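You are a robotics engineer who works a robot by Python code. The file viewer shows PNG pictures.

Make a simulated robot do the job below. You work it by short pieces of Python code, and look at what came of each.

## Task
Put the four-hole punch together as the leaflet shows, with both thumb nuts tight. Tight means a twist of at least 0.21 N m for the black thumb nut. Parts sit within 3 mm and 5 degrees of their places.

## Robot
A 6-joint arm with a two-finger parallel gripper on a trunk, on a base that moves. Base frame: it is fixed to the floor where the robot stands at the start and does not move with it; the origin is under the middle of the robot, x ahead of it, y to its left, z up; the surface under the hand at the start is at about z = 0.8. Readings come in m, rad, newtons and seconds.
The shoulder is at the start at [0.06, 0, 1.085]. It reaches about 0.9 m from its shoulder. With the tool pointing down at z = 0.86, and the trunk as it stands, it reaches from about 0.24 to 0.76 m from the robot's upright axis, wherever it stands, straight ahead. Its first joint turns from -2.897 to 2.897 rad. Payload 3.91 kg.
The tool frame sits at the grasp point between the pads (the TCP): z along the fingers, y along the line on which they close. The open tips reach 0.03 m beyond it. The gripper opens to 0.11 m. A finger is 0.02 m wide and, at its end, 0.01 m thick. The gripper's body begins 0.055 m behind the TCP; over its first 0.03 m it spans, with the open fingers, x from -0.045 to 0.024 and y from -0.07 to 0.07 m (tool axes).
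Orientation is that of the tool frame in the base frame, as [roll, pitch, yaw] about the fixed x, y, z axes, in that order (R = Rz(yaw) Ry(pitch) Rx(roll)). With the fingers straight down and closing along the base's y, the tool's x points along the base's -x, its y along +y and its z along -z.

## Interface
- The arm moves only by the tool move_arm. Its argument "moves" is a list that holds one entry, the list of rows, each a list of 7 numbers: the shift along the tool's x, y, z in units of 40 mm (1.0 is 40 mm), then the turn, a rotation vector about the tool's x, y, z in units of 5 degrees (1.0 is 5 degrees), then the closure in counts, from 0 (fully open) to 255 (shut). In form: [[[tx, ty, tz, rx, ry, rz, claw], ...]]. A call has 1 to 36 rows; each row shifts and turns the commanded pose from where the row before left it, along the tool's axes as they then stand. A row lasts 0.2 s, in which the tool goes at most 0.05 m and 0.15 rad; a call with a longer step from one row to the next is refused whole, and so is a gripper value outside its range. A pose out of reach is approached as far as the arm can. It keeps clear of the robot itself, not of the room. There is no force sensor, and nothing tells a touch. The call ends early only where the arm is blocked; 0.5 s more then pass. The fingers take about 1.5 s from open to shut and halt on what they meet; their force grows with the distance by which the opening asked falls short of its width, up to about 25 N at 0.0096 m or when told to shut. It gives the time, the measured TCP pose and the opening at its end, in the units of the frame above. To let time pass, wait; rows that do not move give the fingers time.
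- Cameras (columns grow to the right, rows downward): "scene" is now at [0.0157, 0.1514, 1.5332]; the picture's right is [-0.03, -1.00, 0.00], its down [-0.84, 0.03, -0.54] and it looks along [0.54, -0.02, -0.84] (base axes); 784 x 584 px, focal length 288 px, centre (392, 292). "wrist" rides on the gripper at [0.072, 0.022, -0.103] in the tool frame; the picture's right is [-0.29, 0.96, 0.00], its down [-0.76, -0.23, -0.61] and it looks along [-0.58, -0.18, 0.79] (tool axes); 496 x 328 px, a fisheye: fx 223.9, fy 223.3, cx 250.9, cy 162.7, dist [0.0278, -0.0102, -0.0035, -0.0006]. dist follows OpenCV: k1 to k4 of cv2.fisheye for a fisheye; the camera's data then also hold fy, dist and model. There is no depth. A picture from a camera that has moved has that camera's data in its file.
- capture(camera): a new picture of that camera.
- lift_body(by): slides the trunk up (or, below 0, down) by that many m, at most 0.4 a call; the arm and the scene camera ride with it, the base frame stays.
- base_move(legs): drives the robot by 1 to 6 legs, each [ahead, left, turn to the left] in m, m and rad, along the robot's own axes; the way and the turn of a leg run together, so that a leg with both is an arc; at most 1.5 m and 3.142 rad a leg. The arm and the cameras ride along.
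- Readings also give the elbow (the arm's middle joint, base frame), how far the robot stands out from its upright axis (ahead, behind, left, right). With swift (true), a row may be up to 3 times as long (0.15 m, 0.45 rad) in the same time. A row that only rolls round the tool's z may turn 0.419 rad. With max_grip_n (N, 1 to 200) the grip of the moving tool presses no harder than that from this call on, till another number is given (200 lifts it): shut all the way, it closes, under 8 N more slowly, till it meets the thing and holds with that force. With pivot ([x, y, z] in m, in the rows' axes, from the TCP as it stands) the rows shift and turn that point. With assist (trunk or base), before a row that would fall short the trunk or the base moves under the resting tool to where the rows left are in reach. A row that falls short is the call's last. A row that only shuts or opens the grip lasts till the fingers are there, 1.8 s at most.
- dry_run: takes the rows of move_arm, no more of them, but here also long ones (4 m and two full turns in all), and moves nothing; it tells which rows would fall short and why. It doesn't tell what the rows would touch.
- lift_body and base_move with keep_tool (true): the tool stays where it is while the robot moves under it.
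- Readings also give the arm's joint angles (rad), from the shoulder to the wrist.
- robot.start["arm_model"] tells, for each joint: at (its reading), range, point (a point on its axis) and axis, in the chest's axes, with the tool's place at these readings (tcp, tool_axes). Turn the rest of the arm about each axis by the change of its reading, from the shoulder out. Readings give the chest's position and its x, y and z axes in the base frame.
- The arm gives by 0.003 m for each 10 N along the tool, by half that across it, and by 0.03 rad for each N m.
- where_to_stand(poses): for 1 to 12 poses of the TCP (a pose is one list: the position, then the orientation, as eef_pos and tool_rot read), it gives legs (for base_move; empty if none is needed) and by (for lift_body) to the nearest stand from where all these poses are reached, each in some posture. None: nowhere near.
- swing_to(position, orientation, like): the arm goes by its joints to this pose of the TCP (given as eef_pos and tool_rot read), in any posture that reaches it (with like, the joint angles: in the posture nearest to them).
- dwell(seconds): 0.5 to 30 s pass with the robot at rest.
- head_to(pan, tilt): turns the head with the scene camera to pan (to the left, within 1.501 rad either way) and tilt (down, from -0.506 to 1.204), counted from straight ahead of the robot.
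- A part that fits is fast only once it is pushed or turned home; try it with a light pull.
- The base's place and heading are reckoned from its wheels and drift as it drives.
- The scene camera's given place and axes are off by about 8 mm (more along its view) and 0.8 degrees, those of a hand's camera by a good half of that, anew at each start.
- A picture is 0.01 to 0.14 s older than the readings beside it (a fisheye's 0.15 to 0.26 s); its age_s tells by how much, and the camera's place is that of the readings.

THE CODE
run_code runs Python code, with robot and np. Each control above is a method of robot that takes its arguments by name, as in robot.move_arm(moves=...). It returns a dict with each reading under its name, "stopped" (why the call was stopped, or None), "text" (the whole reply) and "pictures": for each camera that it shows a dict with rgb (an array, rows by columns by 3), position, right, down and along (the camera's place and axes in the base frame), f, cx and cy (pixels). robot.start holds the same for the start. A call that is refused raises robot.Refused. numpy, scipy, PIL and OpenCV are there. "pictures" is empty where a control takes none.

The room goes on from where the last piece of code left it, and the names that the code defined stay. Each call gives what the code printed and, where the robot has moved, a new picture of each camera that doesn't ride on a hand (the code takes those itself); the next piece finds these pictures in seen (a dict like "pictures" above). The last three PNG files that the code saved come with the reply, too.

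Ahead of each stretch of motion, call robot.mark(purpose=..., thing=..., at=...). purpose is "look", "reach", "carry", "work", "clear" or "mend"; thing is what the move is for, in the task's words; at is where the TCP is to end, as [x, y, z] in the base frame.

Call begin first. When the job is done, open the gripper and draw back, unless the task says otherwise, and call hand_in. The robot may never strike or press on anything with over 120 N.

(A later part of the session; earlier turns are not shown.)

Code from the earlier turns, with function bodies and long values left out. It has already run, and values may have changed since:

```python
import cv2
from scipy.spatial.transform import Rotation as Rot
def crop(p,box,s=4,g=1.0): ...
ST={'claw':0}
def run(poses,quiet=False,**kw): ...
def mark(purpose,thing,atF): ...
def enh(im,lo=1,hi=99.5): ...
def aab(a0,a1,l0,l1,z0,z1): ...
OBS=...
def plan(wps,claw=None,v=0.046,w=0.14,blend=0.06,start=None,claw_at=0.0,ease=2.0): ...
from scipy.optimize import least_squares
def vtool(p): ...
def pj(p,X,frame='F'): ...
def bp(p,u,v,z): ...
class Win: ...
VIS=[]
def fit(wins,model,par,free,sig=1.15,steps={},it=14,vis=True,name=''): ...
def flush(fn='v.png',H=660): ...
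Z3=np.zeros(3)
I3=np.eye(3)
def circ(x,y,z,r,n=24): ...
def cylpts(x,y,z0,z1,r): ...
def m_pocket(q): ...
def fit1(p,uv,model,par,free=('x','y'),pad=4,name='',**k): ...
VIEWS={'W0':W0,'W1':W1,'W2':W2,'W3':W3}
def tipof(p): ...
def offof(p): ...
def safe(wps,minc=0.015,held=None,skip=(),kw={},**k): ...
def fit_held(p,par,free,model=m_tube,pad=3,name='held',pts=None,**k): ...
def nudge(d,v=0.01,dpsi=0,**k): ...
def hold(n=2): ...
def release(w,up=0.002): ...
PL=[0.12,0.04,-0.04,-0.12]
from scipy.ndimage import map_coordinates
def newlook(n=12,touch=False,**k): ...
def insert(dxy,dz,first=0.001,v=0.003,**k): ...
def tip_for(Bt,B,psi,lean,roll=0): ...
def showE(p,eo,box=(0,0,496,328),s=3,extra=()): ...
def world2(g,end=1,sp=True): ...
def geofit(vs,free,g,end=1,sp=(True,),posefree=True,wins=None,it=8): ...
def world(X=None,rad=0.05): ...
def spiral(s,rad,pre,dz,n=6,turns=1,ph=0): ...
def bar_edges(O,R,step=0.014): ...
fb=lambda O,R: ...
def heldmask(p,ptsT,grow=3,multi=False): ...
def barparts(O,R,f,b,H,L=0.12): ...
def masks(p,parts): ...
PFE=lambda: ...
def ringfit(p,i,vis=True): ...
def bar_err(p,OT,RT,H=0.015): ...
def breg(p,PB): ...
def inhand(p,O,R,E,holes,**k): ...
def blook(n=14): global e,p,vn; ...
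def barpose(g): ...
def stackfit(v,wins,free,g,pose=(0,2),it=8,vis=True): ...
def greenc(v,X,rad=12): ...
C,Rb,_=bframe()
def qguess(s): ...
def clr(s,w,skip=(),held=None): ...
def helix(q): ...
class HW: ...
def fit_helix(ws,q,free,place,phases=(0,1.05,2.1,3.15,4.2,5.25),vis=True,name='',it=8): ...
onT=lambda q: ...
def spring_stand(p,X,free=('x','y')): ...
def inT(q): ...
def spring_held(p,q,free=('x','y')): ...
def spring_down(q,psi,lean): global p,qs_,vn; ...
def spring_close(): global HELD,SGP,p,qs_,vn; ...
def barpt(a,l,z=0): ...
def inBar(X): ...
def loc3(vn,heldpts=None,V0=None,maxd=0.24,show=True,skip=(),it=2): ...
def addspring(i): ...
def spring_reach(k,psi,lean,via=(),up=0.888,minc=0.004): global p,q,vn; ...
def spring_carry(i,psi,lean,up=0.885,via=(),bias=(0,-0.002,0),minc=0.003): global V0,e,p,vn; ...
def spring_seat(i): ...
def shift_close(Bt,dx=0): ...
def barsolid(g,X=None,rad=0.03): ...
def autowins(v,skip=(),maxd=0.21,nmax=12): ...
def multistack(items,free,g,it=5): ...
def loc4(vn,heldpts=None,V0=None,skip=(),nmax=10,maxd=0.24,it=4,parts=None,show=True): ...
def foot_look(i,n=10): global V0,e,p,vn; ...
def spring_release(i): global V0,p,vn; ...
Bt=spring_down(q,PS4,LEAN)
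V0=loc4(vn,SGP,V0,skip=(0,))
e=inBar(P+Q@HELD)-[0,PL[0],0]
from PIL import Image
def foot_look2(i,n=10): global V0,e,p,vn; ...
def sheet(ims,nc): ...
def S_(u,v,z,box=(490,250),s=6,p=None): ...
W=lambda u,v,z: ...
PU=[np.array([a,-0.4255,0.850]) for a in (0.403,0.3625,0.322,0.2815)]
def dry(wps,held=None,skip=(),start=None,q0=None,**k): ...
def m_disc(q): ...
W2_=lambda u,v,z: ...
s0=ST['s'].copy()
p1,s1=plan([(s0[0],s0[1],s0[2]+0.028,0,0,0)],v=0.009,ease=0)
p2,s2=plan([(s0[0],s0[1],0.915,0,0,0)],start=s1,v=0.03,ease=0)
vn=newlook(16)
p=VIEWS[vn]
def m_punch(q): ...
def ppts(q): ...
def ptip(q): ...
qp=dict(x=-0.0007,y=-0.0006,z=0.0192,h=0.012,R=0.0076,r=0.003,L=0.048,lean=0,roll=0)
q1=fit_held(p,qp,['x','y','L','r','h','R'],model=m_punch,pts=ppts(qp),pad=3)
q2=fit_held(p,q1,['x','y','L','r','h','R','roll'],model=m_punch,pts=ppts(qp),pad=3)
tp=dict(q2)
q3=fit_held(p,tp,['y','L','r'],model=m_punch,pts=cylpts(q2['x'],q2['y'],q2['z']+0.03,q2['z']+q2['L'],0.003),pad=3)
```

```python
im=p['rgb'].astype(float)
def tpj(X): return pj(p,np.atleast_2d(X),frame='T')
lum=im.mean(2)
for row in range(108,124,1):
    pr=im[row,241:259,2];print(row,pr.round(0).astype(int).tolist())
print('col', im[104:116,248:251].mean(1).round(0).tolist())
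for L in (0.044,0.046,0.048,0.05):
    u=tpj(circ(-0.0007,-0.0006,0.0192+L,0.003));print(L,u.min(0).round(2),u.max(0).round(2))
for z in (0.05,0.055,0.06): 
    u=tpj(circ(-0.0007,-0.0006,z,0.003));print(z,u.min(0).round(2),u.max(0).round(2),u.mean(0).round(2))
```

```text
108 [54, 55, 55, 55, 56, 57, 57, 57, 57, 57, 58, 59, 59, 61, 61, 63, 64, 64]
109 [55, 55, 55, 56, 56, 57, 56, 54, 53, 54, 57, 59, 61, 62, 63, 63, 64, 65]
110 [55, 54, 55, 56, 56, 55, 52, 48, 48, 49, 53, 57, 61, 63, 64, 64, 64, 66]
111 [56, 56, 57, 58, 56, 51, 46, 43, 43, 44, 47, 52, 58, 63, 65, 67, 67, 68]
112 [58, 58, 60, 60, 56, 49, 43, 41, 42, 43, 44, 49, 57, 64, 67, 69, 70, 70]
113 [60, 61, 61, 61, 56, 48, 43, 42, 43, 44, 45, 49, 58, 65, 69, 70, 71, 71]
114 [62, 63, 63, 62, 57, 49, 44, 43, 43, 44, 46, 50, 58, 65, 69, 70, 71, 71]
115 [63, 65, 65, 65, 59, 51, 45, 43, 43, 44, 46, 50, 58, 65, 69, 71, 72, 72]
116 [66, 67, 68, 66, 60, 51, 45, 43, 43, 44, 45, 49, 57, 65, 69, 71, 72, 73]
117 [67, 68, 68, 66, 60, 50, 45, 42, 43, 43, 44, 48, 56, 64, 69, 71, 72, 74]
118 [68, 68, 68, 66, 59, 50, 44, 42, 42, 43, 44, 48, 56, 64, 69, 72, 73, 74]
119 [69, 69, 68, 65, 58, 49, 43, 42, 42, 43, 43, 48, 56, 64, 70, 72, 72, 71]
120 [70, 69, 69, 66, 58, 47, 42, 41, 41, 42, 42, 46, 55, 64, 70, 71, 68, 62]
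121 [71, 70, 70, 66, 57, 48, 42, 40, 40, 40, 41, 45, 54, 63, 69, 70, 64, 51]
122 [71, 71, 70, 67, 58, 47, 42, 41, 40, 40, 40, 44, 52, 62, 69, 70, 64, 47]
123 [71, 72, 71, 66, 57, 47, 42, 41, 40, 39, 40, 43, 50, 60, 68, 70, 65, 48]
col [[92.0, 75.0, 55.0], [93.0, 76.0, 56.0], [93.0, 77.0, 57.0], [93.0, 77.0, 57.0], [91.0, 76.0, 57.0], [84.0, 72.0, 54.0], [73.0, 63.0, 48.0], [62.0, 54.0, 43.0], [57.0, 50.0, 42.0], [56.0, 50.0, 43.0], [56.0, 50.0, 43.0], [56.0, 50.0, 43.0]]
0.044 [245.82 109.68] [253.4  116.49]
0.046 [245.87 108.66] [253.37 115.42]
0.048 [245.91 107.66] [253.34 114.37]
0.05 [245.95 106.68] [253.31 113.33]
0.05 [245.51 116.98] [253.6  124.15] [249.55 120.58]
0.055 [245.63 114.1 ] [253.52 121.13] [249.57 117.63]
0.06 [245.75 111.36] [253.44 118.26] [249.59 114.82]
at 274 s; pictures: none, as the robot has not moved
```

```python
QP=dict(x=-0.0007,y=-0.0008,z=0.0192,h=0.012,R=0.0076,r=0.0028,L=0.0447,lean=0,roll=0)
HELD=ptip(QP);SGP=ppts(QP);del OBS['pu0']
SH=0.0195
def punch_carry(i,bias=(0,0,0)):
    s0=ST['s'].copy();s=tip_for(barpt(0,PL[i],SH+0.006)-bias,HELD,0,0)
    wps=[(s0[0]+0.02,s0[1],0.945,0,0,0),(0.56,-0.41,0.95,0,0,0),(0.655,-0.32,0.95,0,0,0),(s[0],s[1],0.945,0,0,0),s]
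    r=safe(wps,minc=0.003,held=SGP,blend=[0.03,0.08,0.08,0.022]);run(hold(1),quiet=True)
def punch_look(i,n=12,z=None,V=True):
    global vn,p,V0,e
    vn=newlook(n);p=VIEWS[vn];V0=loc4(vn,SGP,V0 if V else None,skip=(i,));P,Q=vtool(p);e=inBar(P+Q@HELD)-[0,PL[i],0];print('tip-bore',(e*1000).round(2),'tilt',np.degrees(Q[:2,2]).round(2))
    showE(p,[],(215,75,290,150),13,[circ(*barpt(0,PL[i]),0.0079),circ(*barpt(0,PL[i],SH),0.0063),circ(*barpt(0,PL[i],SH),0.0045),circ(*(P+Q@HELD),0.0028)]).save('a.png')
punch_carry(3);punch_look(3,V=False);enh(crop(p,(0,0,496,328),2)).save('b.png')
```

```text
rows 14 ik 0.0000 lim 1.01 held/spr3 4@13, fing/studR 17@13, held/studR 20@11, held/stack 25@13
t 277.9 meas [ 0.6438 -0.091   0.9427] err mm [-3.5 -1.9  2.7] rot err [0.32 0.06 0.15] open 0.0144 q [0.075, 0.848, 0.0, 1.517, 0.007, 0.777, -0.084]
W139 corr [-0.06  1.54 -0.67] n 8 2 rms 1.06 tip-cmd [-2.82 -1.1   0.41]
tip-bore [-2.79 -0.79 25.91] tilt [0.11 0.29]
at 278 s; pictures: scene, a.png, b.png
```

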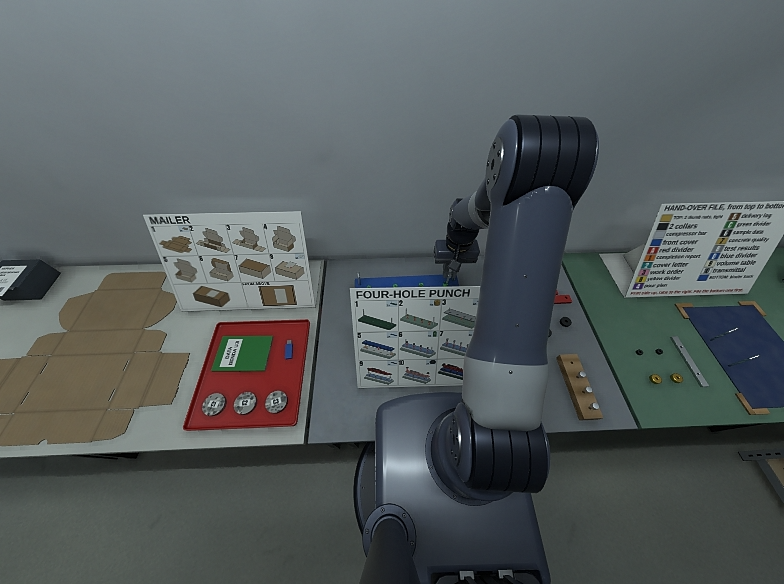

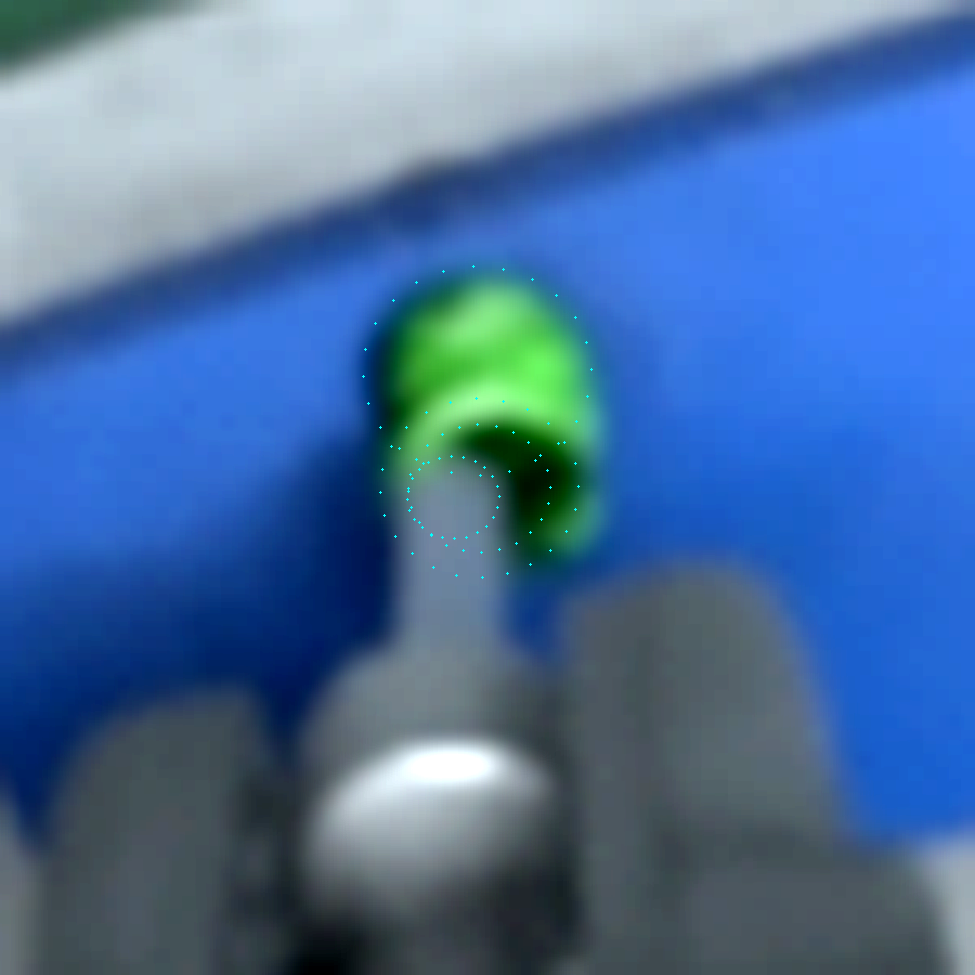

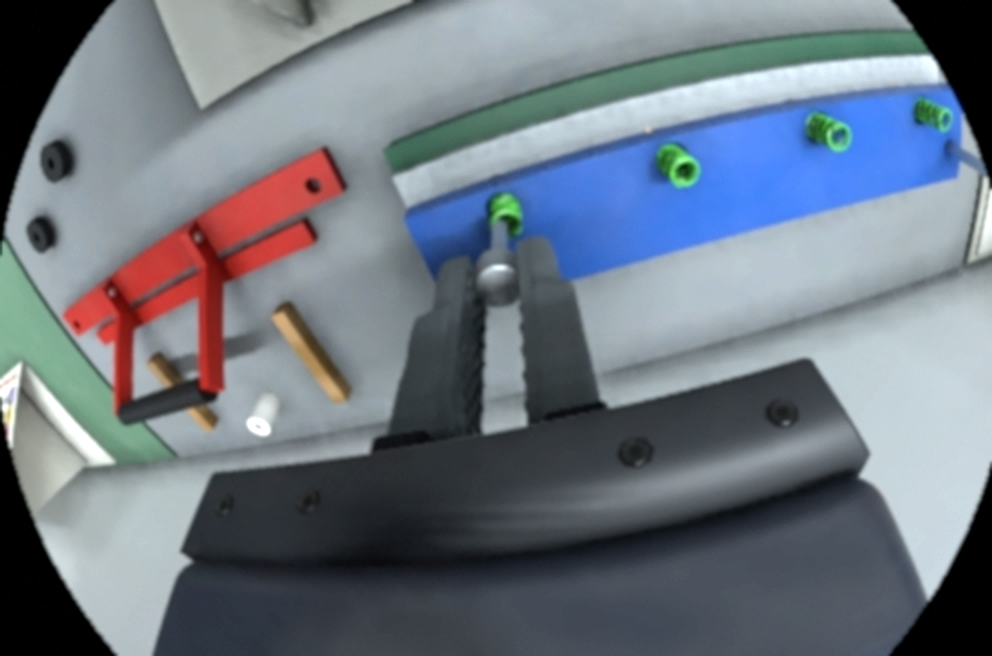

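```python
nudge(Rb@[-e[0],0.0007-e[1],SH+0.002-e[2]],v=0.005,quiet=True);run(hold(1),quiet=True);punch_look(3)
```

```text
W140 corr [ 0.36 -0.3  -1.  ] n 8 2 rms 1.05 tip-cmd [-2.35 -0.9   1.31]
tip-bore [ 0.47  0.94 22.4 ] tilt [0.09 0.42]
at 279 s; pictures: scene, a.png
```

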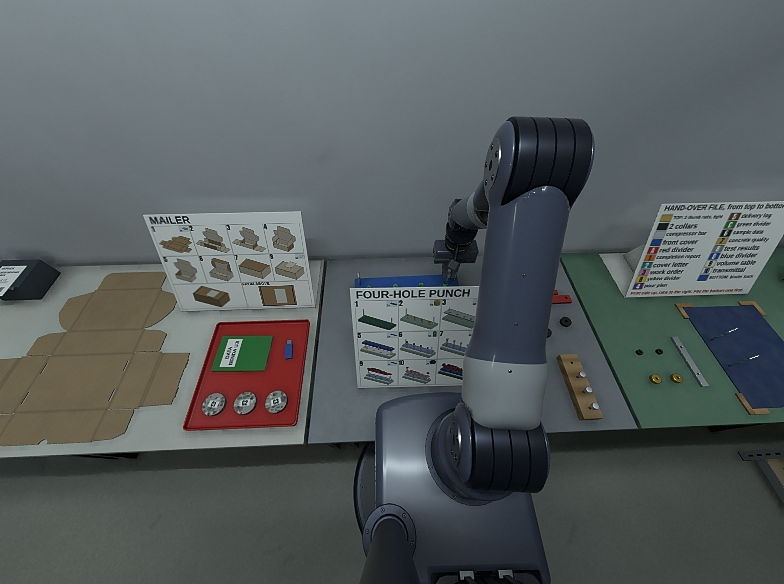

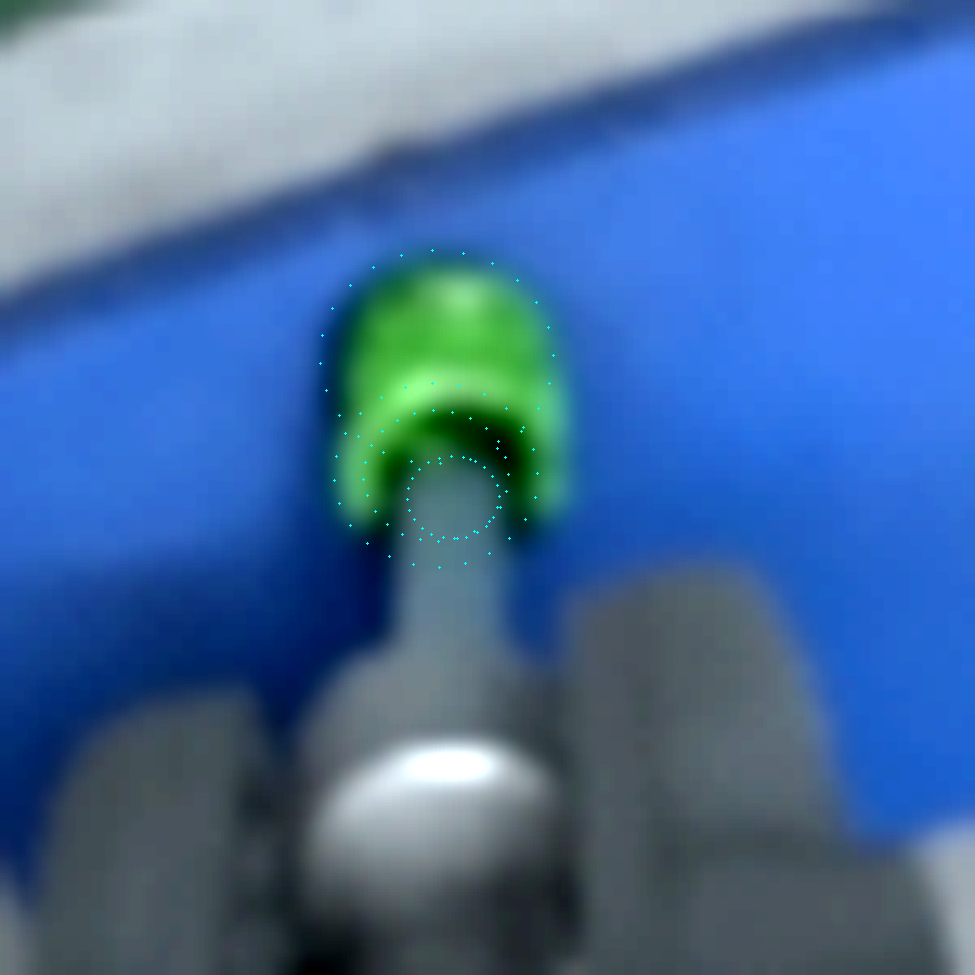

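```python
def through(d1,d2,dz1,dz2):
    s=ST['s'].copy();s[:3]+=Rb@[d1[0],d1[1],-0.001];sa=s.copy();sa[2]-=dz1;sb=sa.copy();sb[:3]+=Rb@[d2[0],d2[1],-dz2]
    po=plan([s],ease=0)[0]+plan([sa],start=s,v=0.003,ease=0)[0]+plan([sb],start=sa,v=0.005,ease=0)[0]
    r=run(po+po[-1:]*2,quiet=True);ST['s']=sb;return r
through((-0.0006,-0.0002),(0.0001,-0.0007),0.006,0.016);punch_look(3)
```

```text
W141 corr [ 0.1   1.43 -1.59] n 10 2 rms 1.12 tip-cmd [-0.9  -1.56 -0.13]
tip-bore [ 1.43 -0.75 -2.04] tilt [0.17 0.31]
at 281 s; pictures: scene, a.png
```

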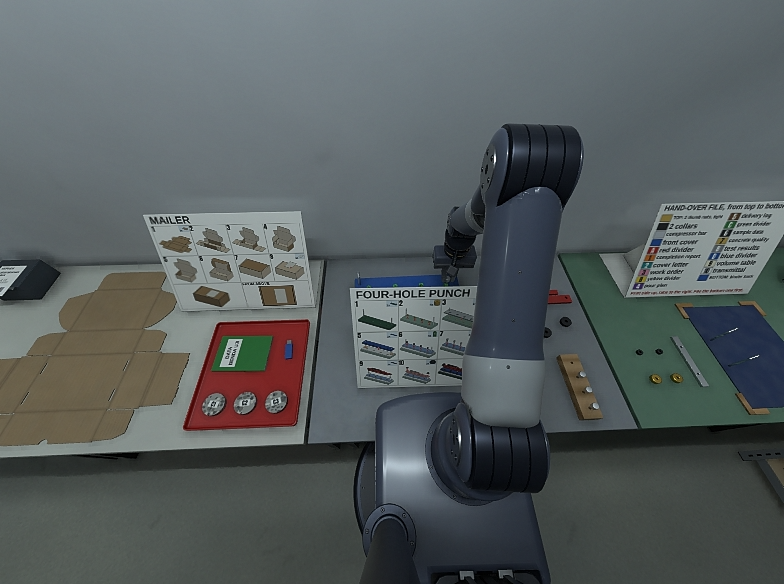

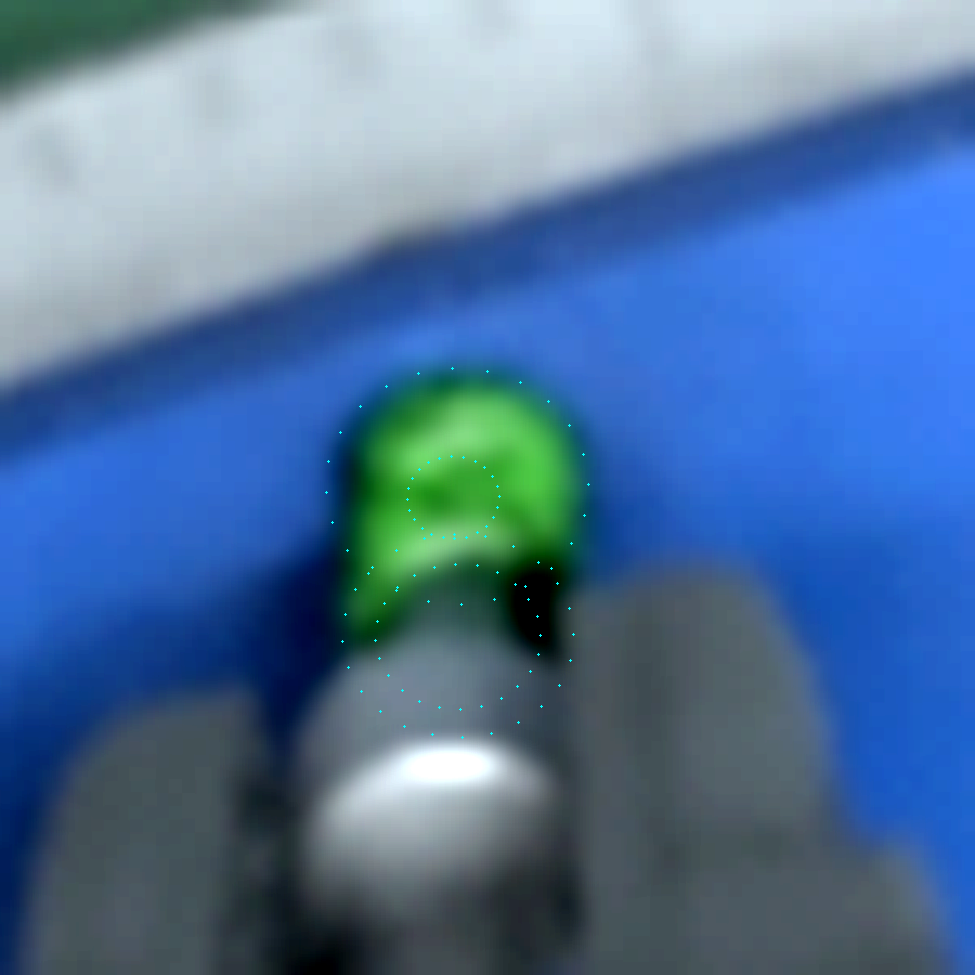

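```python
s=ST['s'].copy();s[:3]+=Rb@[-0.0015,0.0007,0];po=plan([s],ease=0)[0]
po2,s2=spiral(s,0.0004,0.0035,0.001,turns=1);r=run(po+po+po2,quiet=True);ST['s']=s2;punch_look(3)
```

```text
W142 corr [-0.05  0.88 -1.43] n 10 2 rms 1.13 tip-cmd [ 0.1  -1.12 -0.19]
tip-bore [ 0.94  0.34 -6.61] tilt [0.14 0.29]
at 284 s; pictures: scene, a.png
```

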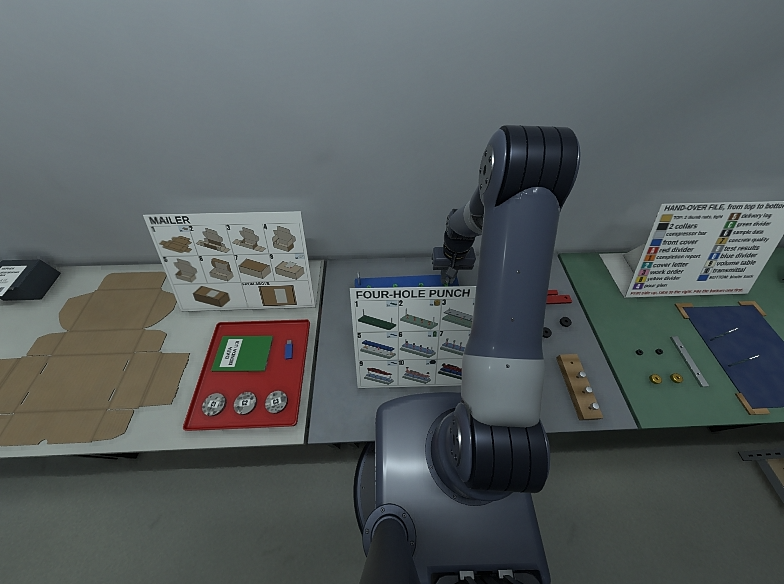

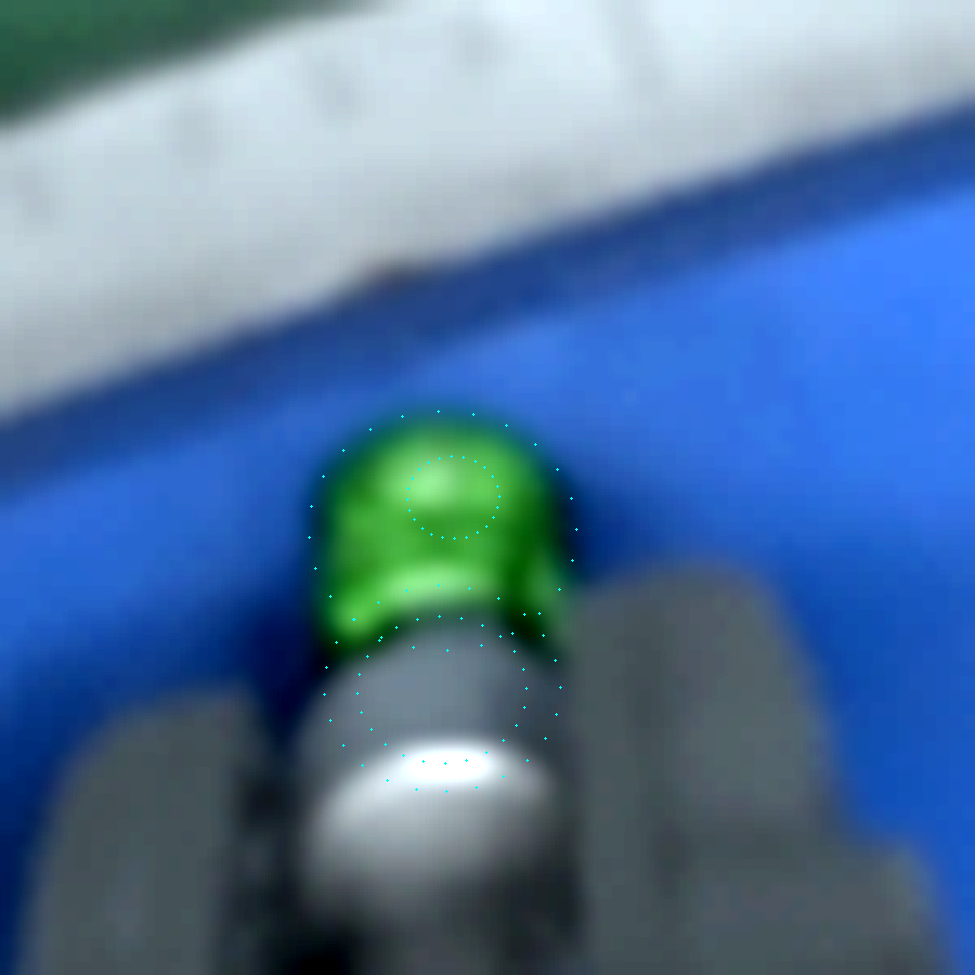

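```python
insert((Rb@[-0.0004,-0.0001,0])[:2],0.0062,first=0.001,v=0.003);punch_look(3)
```

```text
W143 corr [ 0.82  0.54 -1.09] n 10 2 rms 1.10 tip-cmd [ 0.1  -0.73 -0.01]
tip-bore [  0.57   0.6  -12.63] tilt [0.17 0.25]
at 285 s; pictures: scene, a.png
```

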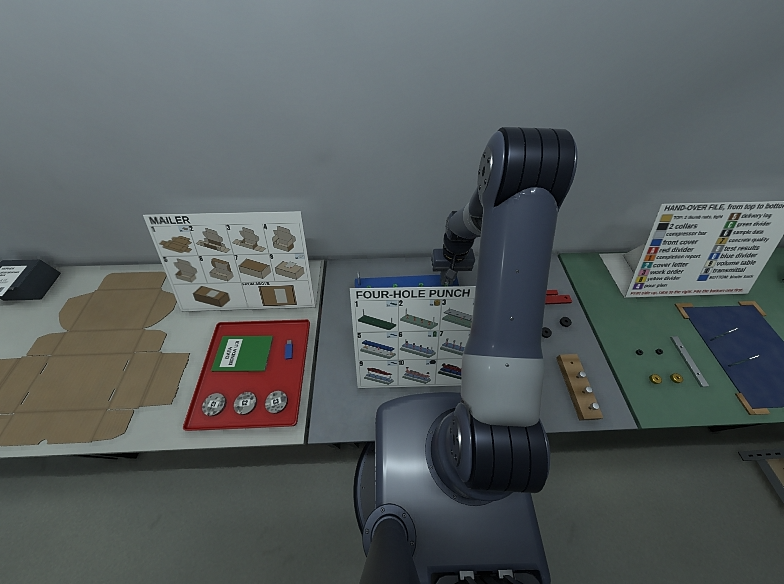

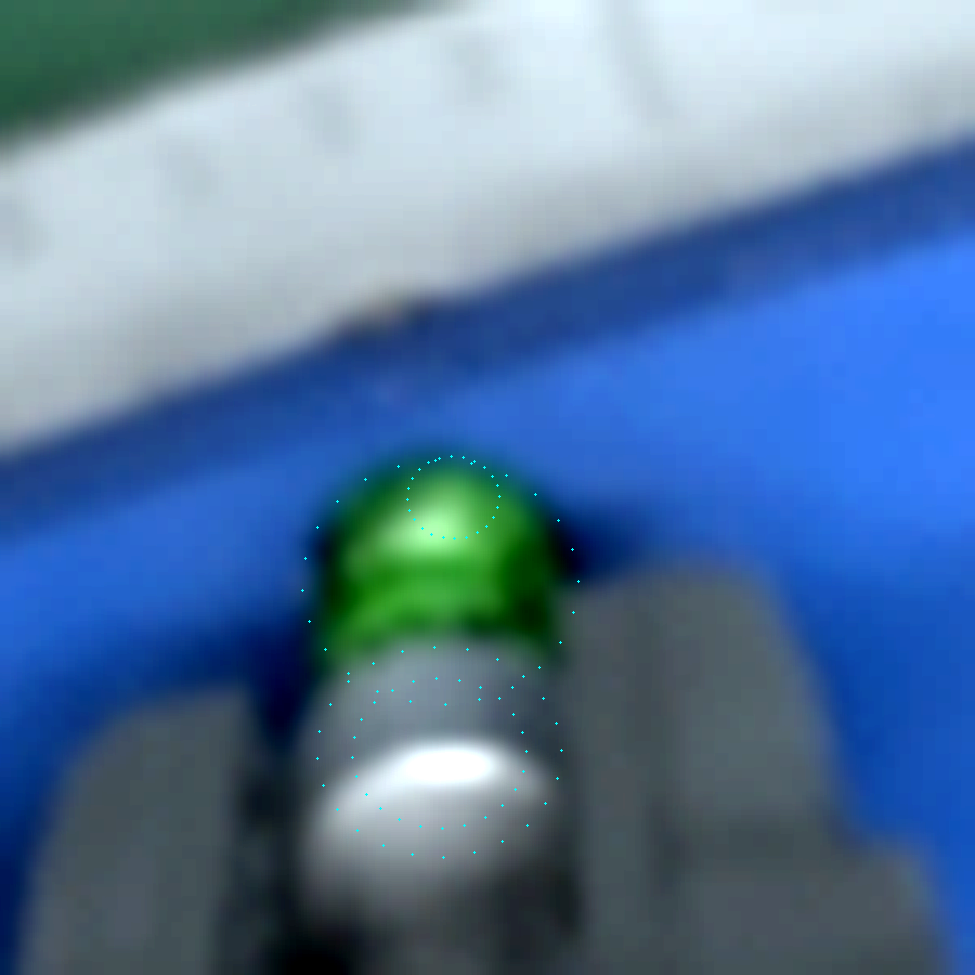

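```python
HEADS={}
def punch_release(i):
    global vn,p,V0
    mark('clear','punch',barpt(0,PL[i],0.12))
    r=release(0.028,up=0);run(hold(1),quiet=True)
    X=barpt(0,PL[i]);OBS['spr%d'%i]=aab(X[0]-0.0076,X[0]+0.0076,X[1]-0.0076,X[1]+0.0076,X[2],X[2]+0.032)
    vn=newlook(10);p=VIEWS[vn];V0=loc4(vn,cylpts(0,0,0.019,0.05,0.008),V0,skip=(i,));VIS.clear()
    X=barpt(0,PL[i],0.0315);q=fit([Win(p,cylpts(X[0],X[1],X[2]-0.012,X[2],0.008),pad=3)],m_disc,dict(x=X[0],y=X[1],z=X[2],h=0.012,R=0.0076),['x','y'],name='head')
    HEADS[i]=inBar(np.array([q['x'],q['y'],q['z']]))-[0,PL[i],0];print('head top-bore',(HEADS[i]*1000).round(2))
    showE(p,[],(205,85,295,165),10,[circ(*barpt(0,PL[i]),0.0079),circ(*X,0.0076)]).save('b.png')
punch_release(3)
```

```text
W144 corr [-0.02  0.63 -1.91] n 10 2 rms 1.17 tip-cmd [ 0.67 -0.98 -1.02]
head x=0.6478 y=-0.08892 rms 5.16
head top-bore [-0.07  1.01 31.5 ]
at 286 s; pictures: scene, b.png
```

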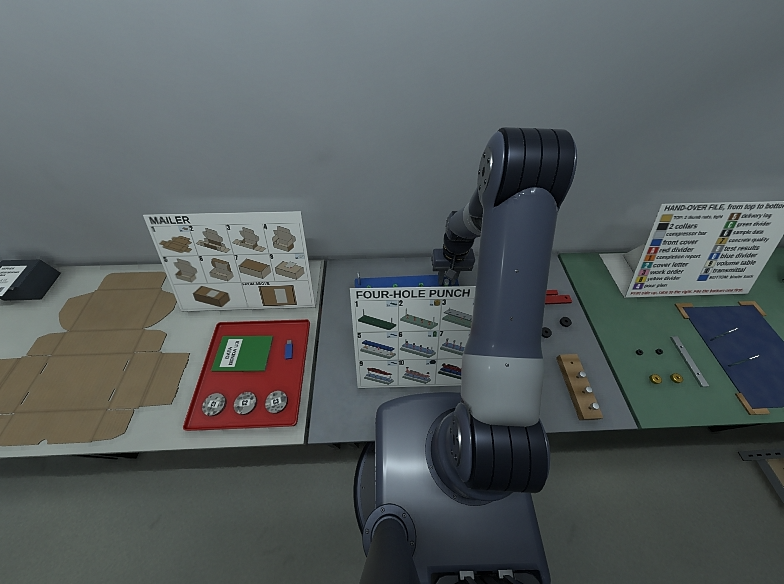

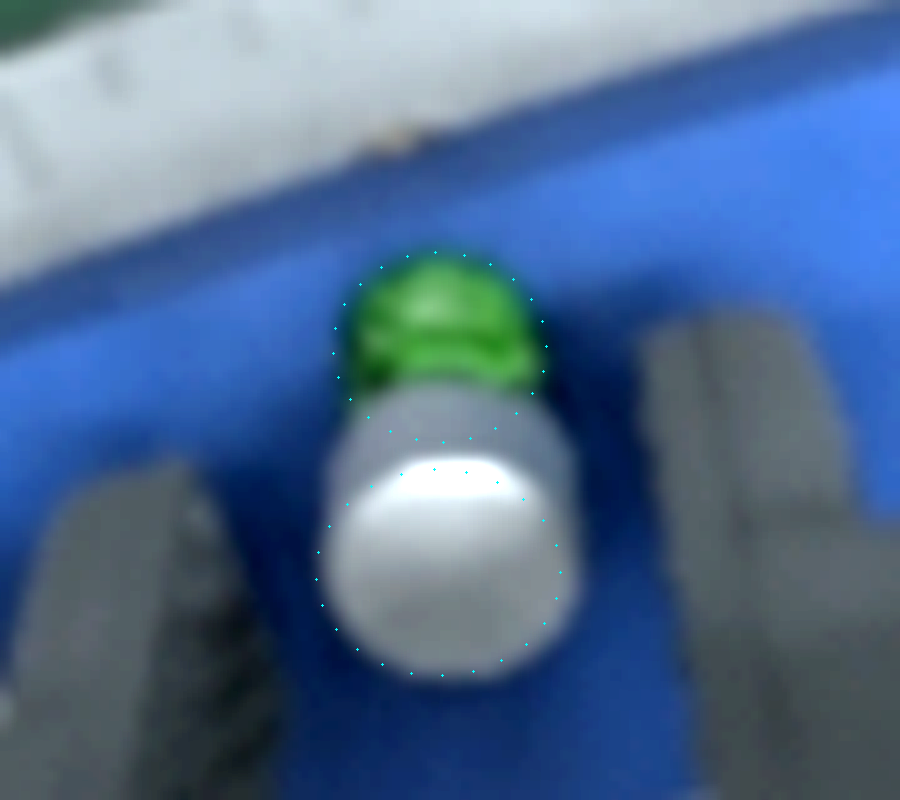

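```python
def punch_reach(k):
    global vn,p,Bt
    s0=ST['s'].copy();X=PU[k]
    mark('reach','punch',(X[0],X[1],0.869))
    wps=[(s0[0]-0.002,s0[1],0.935,0,0,0),(0.655,-0.32,0.945,0,0,0),(0.55,-0.415,0.935,0,0,0),(X[0],X[1]+0.0005,0.905,0,0,0),(X[0],X[1]+0.0005,0.8395,0,0,0)]
    r=safe(wps,minc=0.004,blend=[0.025,0.08,0.08,0.035]);run(hold(1),quiet=True)
    vn=newlook(12);p=VIEWS[vn];print(vn,tipof(p),offof(p));VIS.clear()
    q=dict(x=X[0],y=X[1],z=0.85,h=0.0118,R=0.0077)
    for _ in range(2): q=fit([Win(p,cylpts(q['x'],q['y'],0.838,0.85,0.008),pad=3)],m_disc,q,['x','y'],name='head')
    P,Q=vtool(p);Bt=Q.T@(np.array([q['x'],q['y'],0.85])-P);print('head top in tool',(Bt*1000).round(2))
    showE(p,[],(205,85,295,165),10,[circ(q['x'],q['y'],0.85,0.0077)]).save('a.png')
punch_reach(1)
```

```text
rows 16 ik 0.0000 lim 0.94 fing/pu1 6@15, fing/spr3 8@0, fing/studR 12@0, fing/rack 15@15
t 290.5 meas [ 0.3634 -0.4246  0.8692] err mm [-0.2 -4.  -0.3] rot err [0.15 0.11 0.15] open 0.0284 q [1.107, 0.944, 0.0, 1.695, 0.003, 0.506, -1.11]
W145 [ 0.3627 -0.4244  0.838 ] [-0.0009 -0.0037 -0.0015]
head x=0.3633 y=-0.4207 rms 2.56
head x=0.3633 y=-0.4206 rms 2.58
head top in tool [-0.6   3.83 18.06]
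at 291 s; pictures: scene, a.png
```

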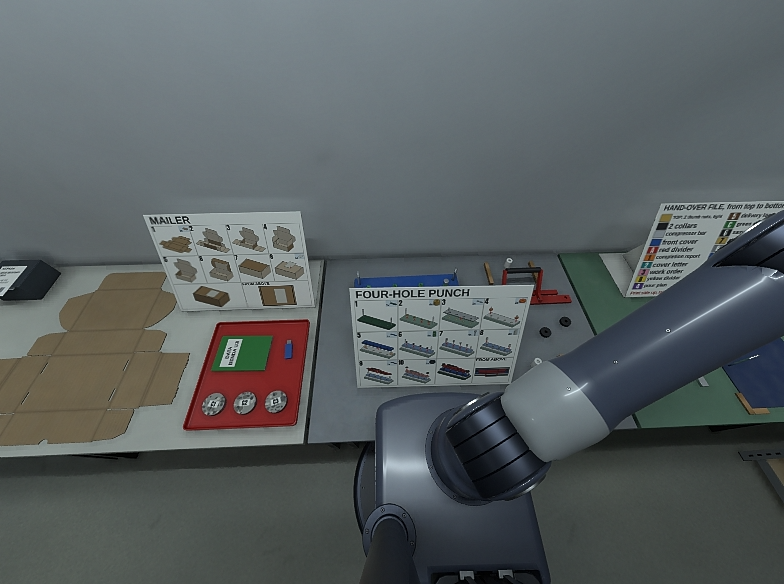

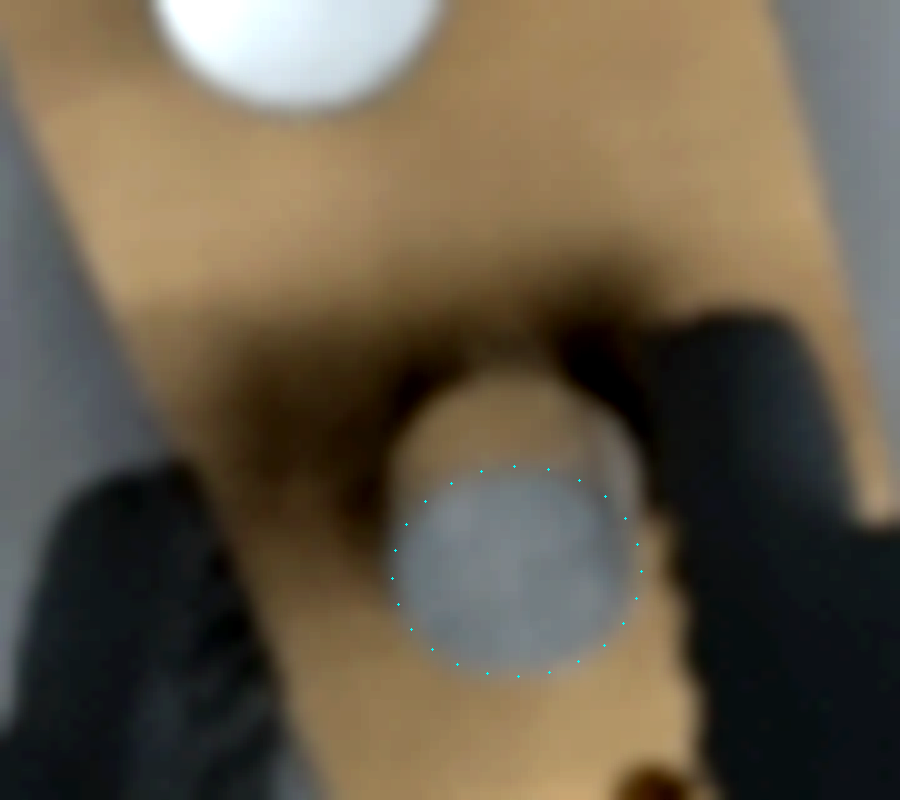

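```python
def punch_grip(k):
    global vn,p,QP,HELD,SGP
    d=ST['R']@[Bt[0],Bt[1]+0.0007,0];d[2]=-(Bt[2]-0.0188)
    nudge(d,v=0.006,quiet=True)
    r=run([(ST['p'],ST['R'],255)],max_grip_n=200,quiet=True);print('open',r['opening'])
    assert 0.013<r['opening']<0.016
    mark('carry','punch',barpt(0,PL[3-k],0.09))
    s0=ST['s'].copy()
    p1,s1=plan([(s0[0],s0[1],s0[2]+0.026,0,0,0)],v=0.009,ease=0)
    p2,s2=plan([(s0[0],s0[1],0.905,0,0,0)],start=s1,v=0.03,ease=0)
    r=run(p1+p2+p2[-1:],quiet=True);ST['s']=s2;OBS.pop('pu%d'%k,None)
    vn=newlook(16);p=VIEWS[vn];VIS.clear()
    q=dict(QP,z=0.019,x=0);q=fit_held(p,q,['x','y'],model=m_punch,pts=ppts(q),pad=3)
    q2=fit_held(p,q,['x','y'],model=m_punch,pts=cylpts(q['x'],q['y'],q['z']+0.03,q['z']+q['L'],0.003),pad=3)
    QP=q;HELD=ptip(q2);SGP=ppts(q);print(HELD)
    im=np.array(enh(crop(p,(215,85,290,160),13,0.8)))
    for u in (tpj(np.vstack([circ(*HELD,0.0028),circ(q['x'],q['y'],q['z'],0.0076)]))-[215,85]+0.5)*13-0.5: cv2.circle(im,(int(u[0]),int(u[1])),1,(0,255,255),-1)
    Image.fromarray(im).save('a.png')
VIS.clear();pp_=VIEWS['W138'];q=fit_held(pp_,dict(QP,z=0.019,x=0),['x','y'],model=m_punch,pts=ppts(QP),pad=3);fit_held(pp_,q,['x','y'],model=m_punch,pts=cylpts(q['x'],q['y'],q['z']+0.03,q['z']+q['L'],0.003),pad=3)
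punch_grip(1)
```

```text
held x=-0.00071 y=-0.00081 rms 1.98
held x=-0.00075 y=-0.00080 rms 1.52
open 0.0146
held x=0.00225 y=-0.00102 rms 2.28
held x=0.00218 y=-0.00135 rms 2.07
[ 0.0022 -0.0014  0.0637]
at 294 s; pictures: scene, a.png
```

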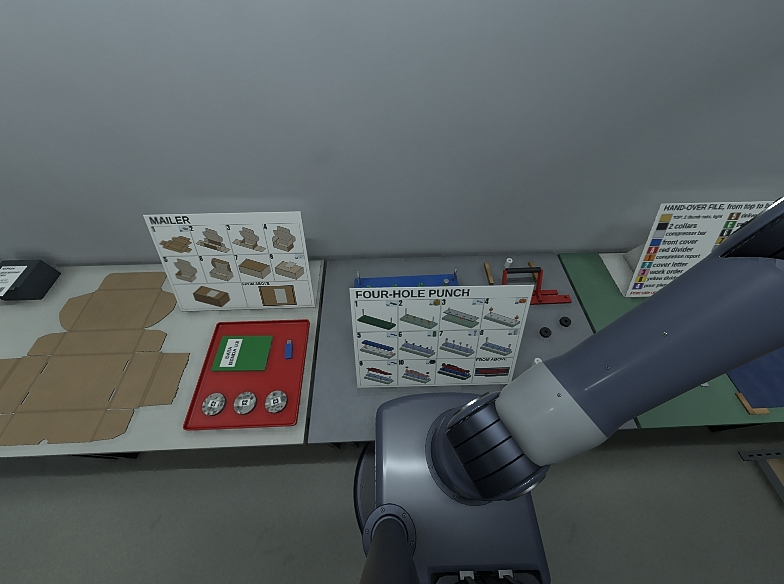

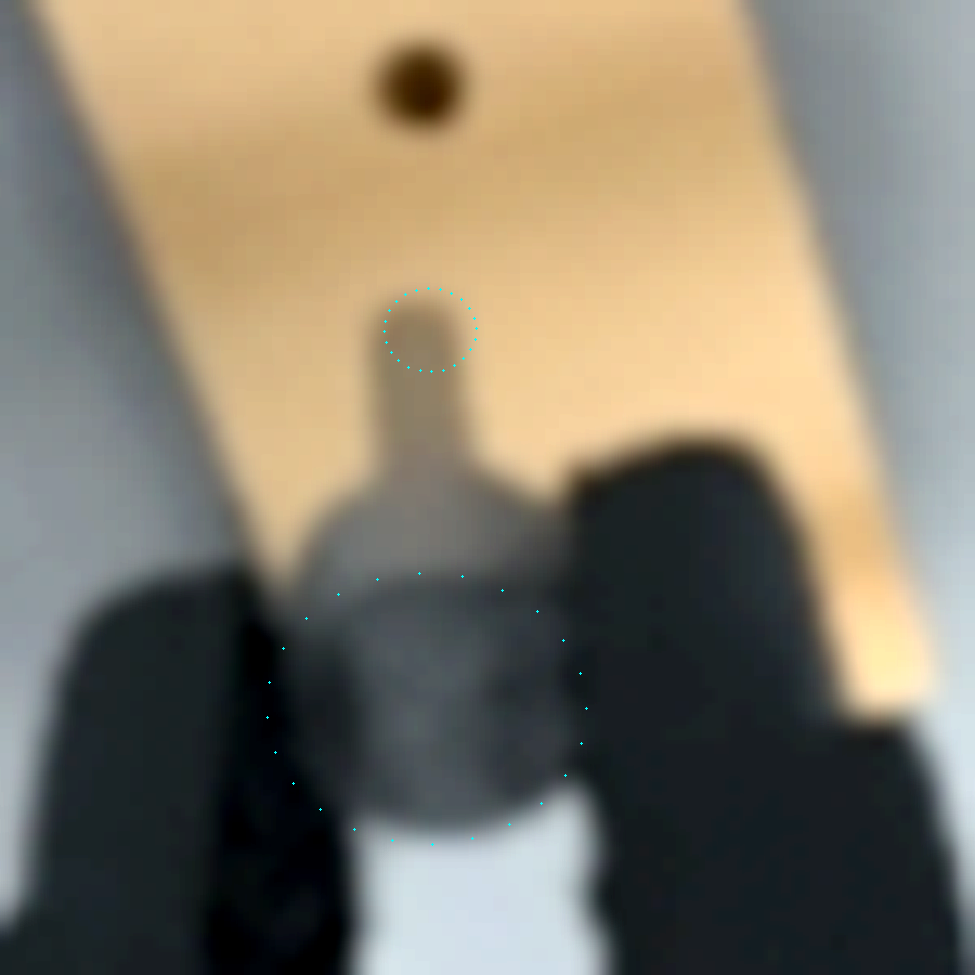

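```python
def shank_meas(p,q,show=True):
    im=p.get('rgbf',p['rgb'].astype(float));g=im.sum(2) if im.ndim==3 else im
    out=[]
    u0=tpj(ptip(q))[0]
    for v in np.arange(int(round(u0[1]))-0,int(round(u0[1]))+7):
        uc=u0[0]
        for it in range(3):
            xs=uc+np.arange(-7,7.01,0.1);pr=map_coordinates(g,[np.full_like(xs,v),xs],order=3);d=np.gradient(pr)
            sg=np.sign(pr[70]-0.5*(pr[5]+pr[-6]))
            wl=np.clip(sg*d[:70],0,None)**2;wr=np.clip(-sg*d[70:],0,None)**2
            a=(wl*xs[:70]).sum()/wl.sum();b=(wr*xs[70:]).sum()/wr.sum();uc=(a+b)/2
        out.append((v,uc,b-a))
    out=np.array(out);uc=out[:2,1].mean()
    ys=u0[1]+np.arange(-8,2.01,0.1);pr=np.mean([map_coordinates(g,[ys,np.full_like(ys,uc+k)],order=3) for k in(-0.7,0,0.7)],0);w=np.clip(sg*np.gradient(pr),0,None)**2;ve=(w*ys).sum()/w.sum()
    if show: print(out.round(2).tolist(),'end',round(ve,2))
    return out,ve
o1,v1=shank_meas(VIEWS['W138'],dict(QP,x=-0.0007,y=-0.0008,z=0.0192))
o2,v2=shank_meas(p,QP)
def tip_from(o,ve,z,r=0.0028):
    def f(x):
        res=[];T=np.array([x[0],x[1],z]);Hd=np.array([x[2],x[3],z-0.0447])
        ax=tpj(np.array([T+(Hd-T)*t for t in np.linspace(-0.1,0.5,13)]))
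        res+=list(np.interp(o[:,0],ax[:,1],ax[:,0])-o[:,1]);res.append((tpj(circ(*T,r))[:,1].min()+0.15-ve)*2)
        return res+[(x[2]-QP_x)*1e4,(x[3]+0.0008)*1e4]
    return least_squares(f,[0,0,0,0],x_scale=1e-3).x
QP_x=-0.0007;print(tip_from(o1,v1,0.0639)*1000)
QP_x=QP['x'];print(tip_from(o2,v2,0.0637)*1000)
print('rack hole',bp(p,215+421/13-0.5,85+87/13-0.5,0.824),tipof(p),offof(p),np.degrees(vtool(p)[1][:2,2]))
```

```text
[[113.0, 249.19, 7.55], [114.0, 249.17, 7.62], [115.0, 249.25, 7.62], [116.0, 249.31, 7.67], [117.0, 249.33, 7.81], [118.0, 249.38, 7.94], [119.0, 249.25, 7.97]] end 109.81
[[110.0, 246.41, 6.77], [111.0, 246.44, 7.16], [112.0, 246.44, 7.31], [113.0, 246.53, 7.39], [114.0, 246.59, 7.39], [115.0, 246.68, 7.36], [116.0, 246.79, 7.57]] end 107.72
[-0.7158 -0.8738 -0.7001 -0.7995]
[ 1.7532 -2.4531  2.2549 -0.7997]
rack hole [ 0.3638 -0.4207  0.824 ] [ 0.3649 -0.4182  0.9061] [ 0.0007 -0.0021  0.0011] [0.1097 0.29  ]
at 294 s; pictures: none, as the robot has not moved
```

```python
def punch_pose():
    global HELD,SGP,PAX,QP_x,TILT
    o2,v2=shank_meas(p,QP,False);QP_x=QP['x'];x=tip_from(o2,v2,0.0637);HELD=np.array([x[0],x[1],0.0637]);H=np.array([x[2],x[3]-0.0001,0.019]);PAX=(HELD-H)/np.linalg.norm(HELD-H)
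    SGP=np.vstack([cylpts(*H,0.031,0.0076),cylpts(HELD[0],HELD[1],0.031,0.0637,0.003)])
    TILT=(-np.degrees(PAX[0])+0.1,np.degrees(PAX[1])+0.3);TILT=tuple(t if abs(t)>0.6 else 0 for t in TILT);print('tip',(HELD*1000).round(2),'tilt',np.round(TILT,2))
def punch_carry(i,bias=(0,0,0)):
    s0=ST['s'].copy();s=tip_for(barpt(0,PL[i],SH+0.005)-bias,HELD,0,*TILT)
    wps=[(s0[0]+0.03,s0[1],0.945,0,0,0),(0.56,-0.41,0.95,0,*TILT),(0.655,-0.32,0.95,0,*TILT),(s[0],s[1],0.945,0,*TILT),s]
    r=safe(wps,minc=0.002,held=SGP,blend=[0.03,0.08,0.08,0.022]);run(hold(1),quiet=True)
def punch_look(i,n=12,V=True):
    global vn,p,V0,e
    vn=newlook(n);p=VIEWS[vn];V0=loc4(vn,SGP,V0 if V else None,skip=(i,));P,Q=vtool(p);e=inBar(P+Q@HELD)-[0,PL[i],0];print('tip-bore',(e*1000).round(2),'tilt',np.degrees((Q@PAX)[:2]).round(2))
    showE(p,[],(215,75,290,150),13,[circ(*barpt(0,PL[i]),0.0079),circ(*barpt(0,PL[i],SH),0.0063),circ(*barpt(0,PL[i],SH),0.0045),circ(*(P+Q@HELD),0.0028)]).save('a.png')
punch_pose();punch_carry(2,bias=(-0.002,-0.001,0.0004));punch_look(2,V=False)
```

```text
tip [ 1.75 -2.45 63.7 ] tilt [ 0.74 -1.69]
rows 16 ik 0.0000 lim 0.93 held/spr2 2@15, held/studR 21@11, held/stack 23@15, held/spr3 30@12
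t 298.0 meas [ 0.6482 -0.0096  0.9404] err mm [-0.5 -1.1  1.9] rot err [0.23 0.23 0.03] open 0.0145 q [-0.082, 0.866, 0.0, 1.487, 0.052, 0.801, 0.045]
W147 corr [-0.52  1.27 -1.59] n 8 0 rms 1.00 tip-cmd [-0.63  1.3   0.16]
tip-bore [ 1.44  2.51 24.25] tilt [-0.2   0.16]
at 298 s; pictures: scene, a.png
```

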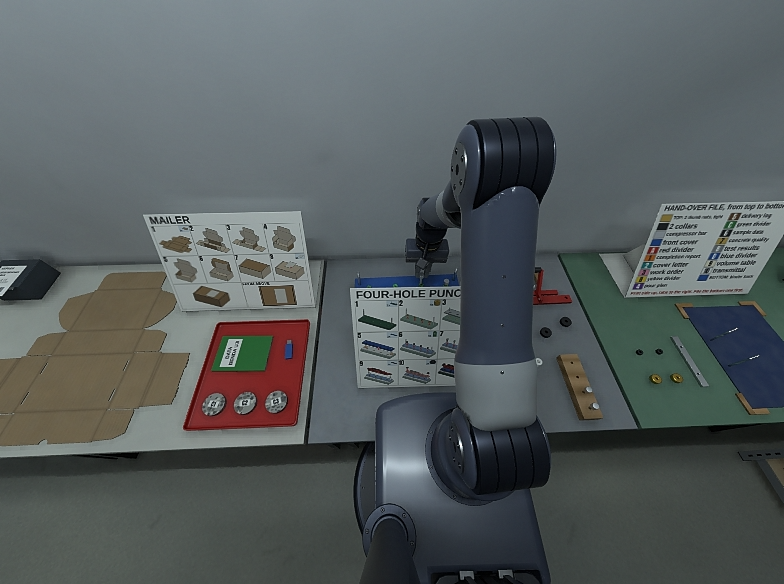

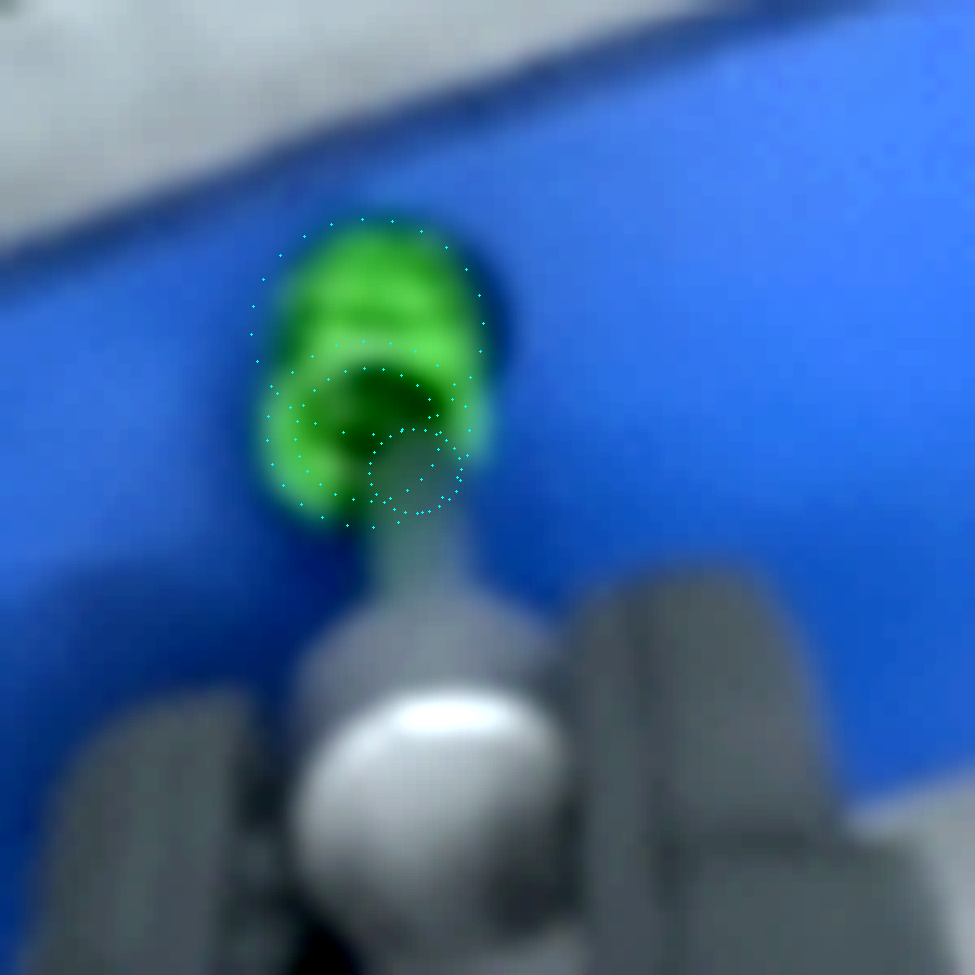

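```python
V1=loc4(vn,SGP,V0,skip=(2,),maxd=0.30);P,Q=vtool(p);e=inBar(P+Q@HELD)-[0,PL[2],0];print((e*1000).round(2))
showE(p,[],(0,0,496,220),2.4,[circ(*barpt(0,l_),0.0079) for l_ in PL]+[barpt(a_,l_) for a_ in np.linspace(-0.0108,0.048,8) for l_ in(-0.164,0.164)]).save('b.png')
showE(p,[],(215,75,290,150),13,[circ(*barpt(0,PL[2]),0.0079),circ(*barpt(0,PL[2],SH),0.0063),circ(*barpt(0,PL[2],SH),0.0045),circ(*(P+Q@HELD),0.0028)]).save('a.png')
```

```text
W147 corr [-0.88 -0.52 -0.96] n 10 4 rms 1.21 tip-cmd [-0.98 -0.48  0.79]
[ 1.    0.74 24.88]
at 298 s; pictures: b.png, a.png
```

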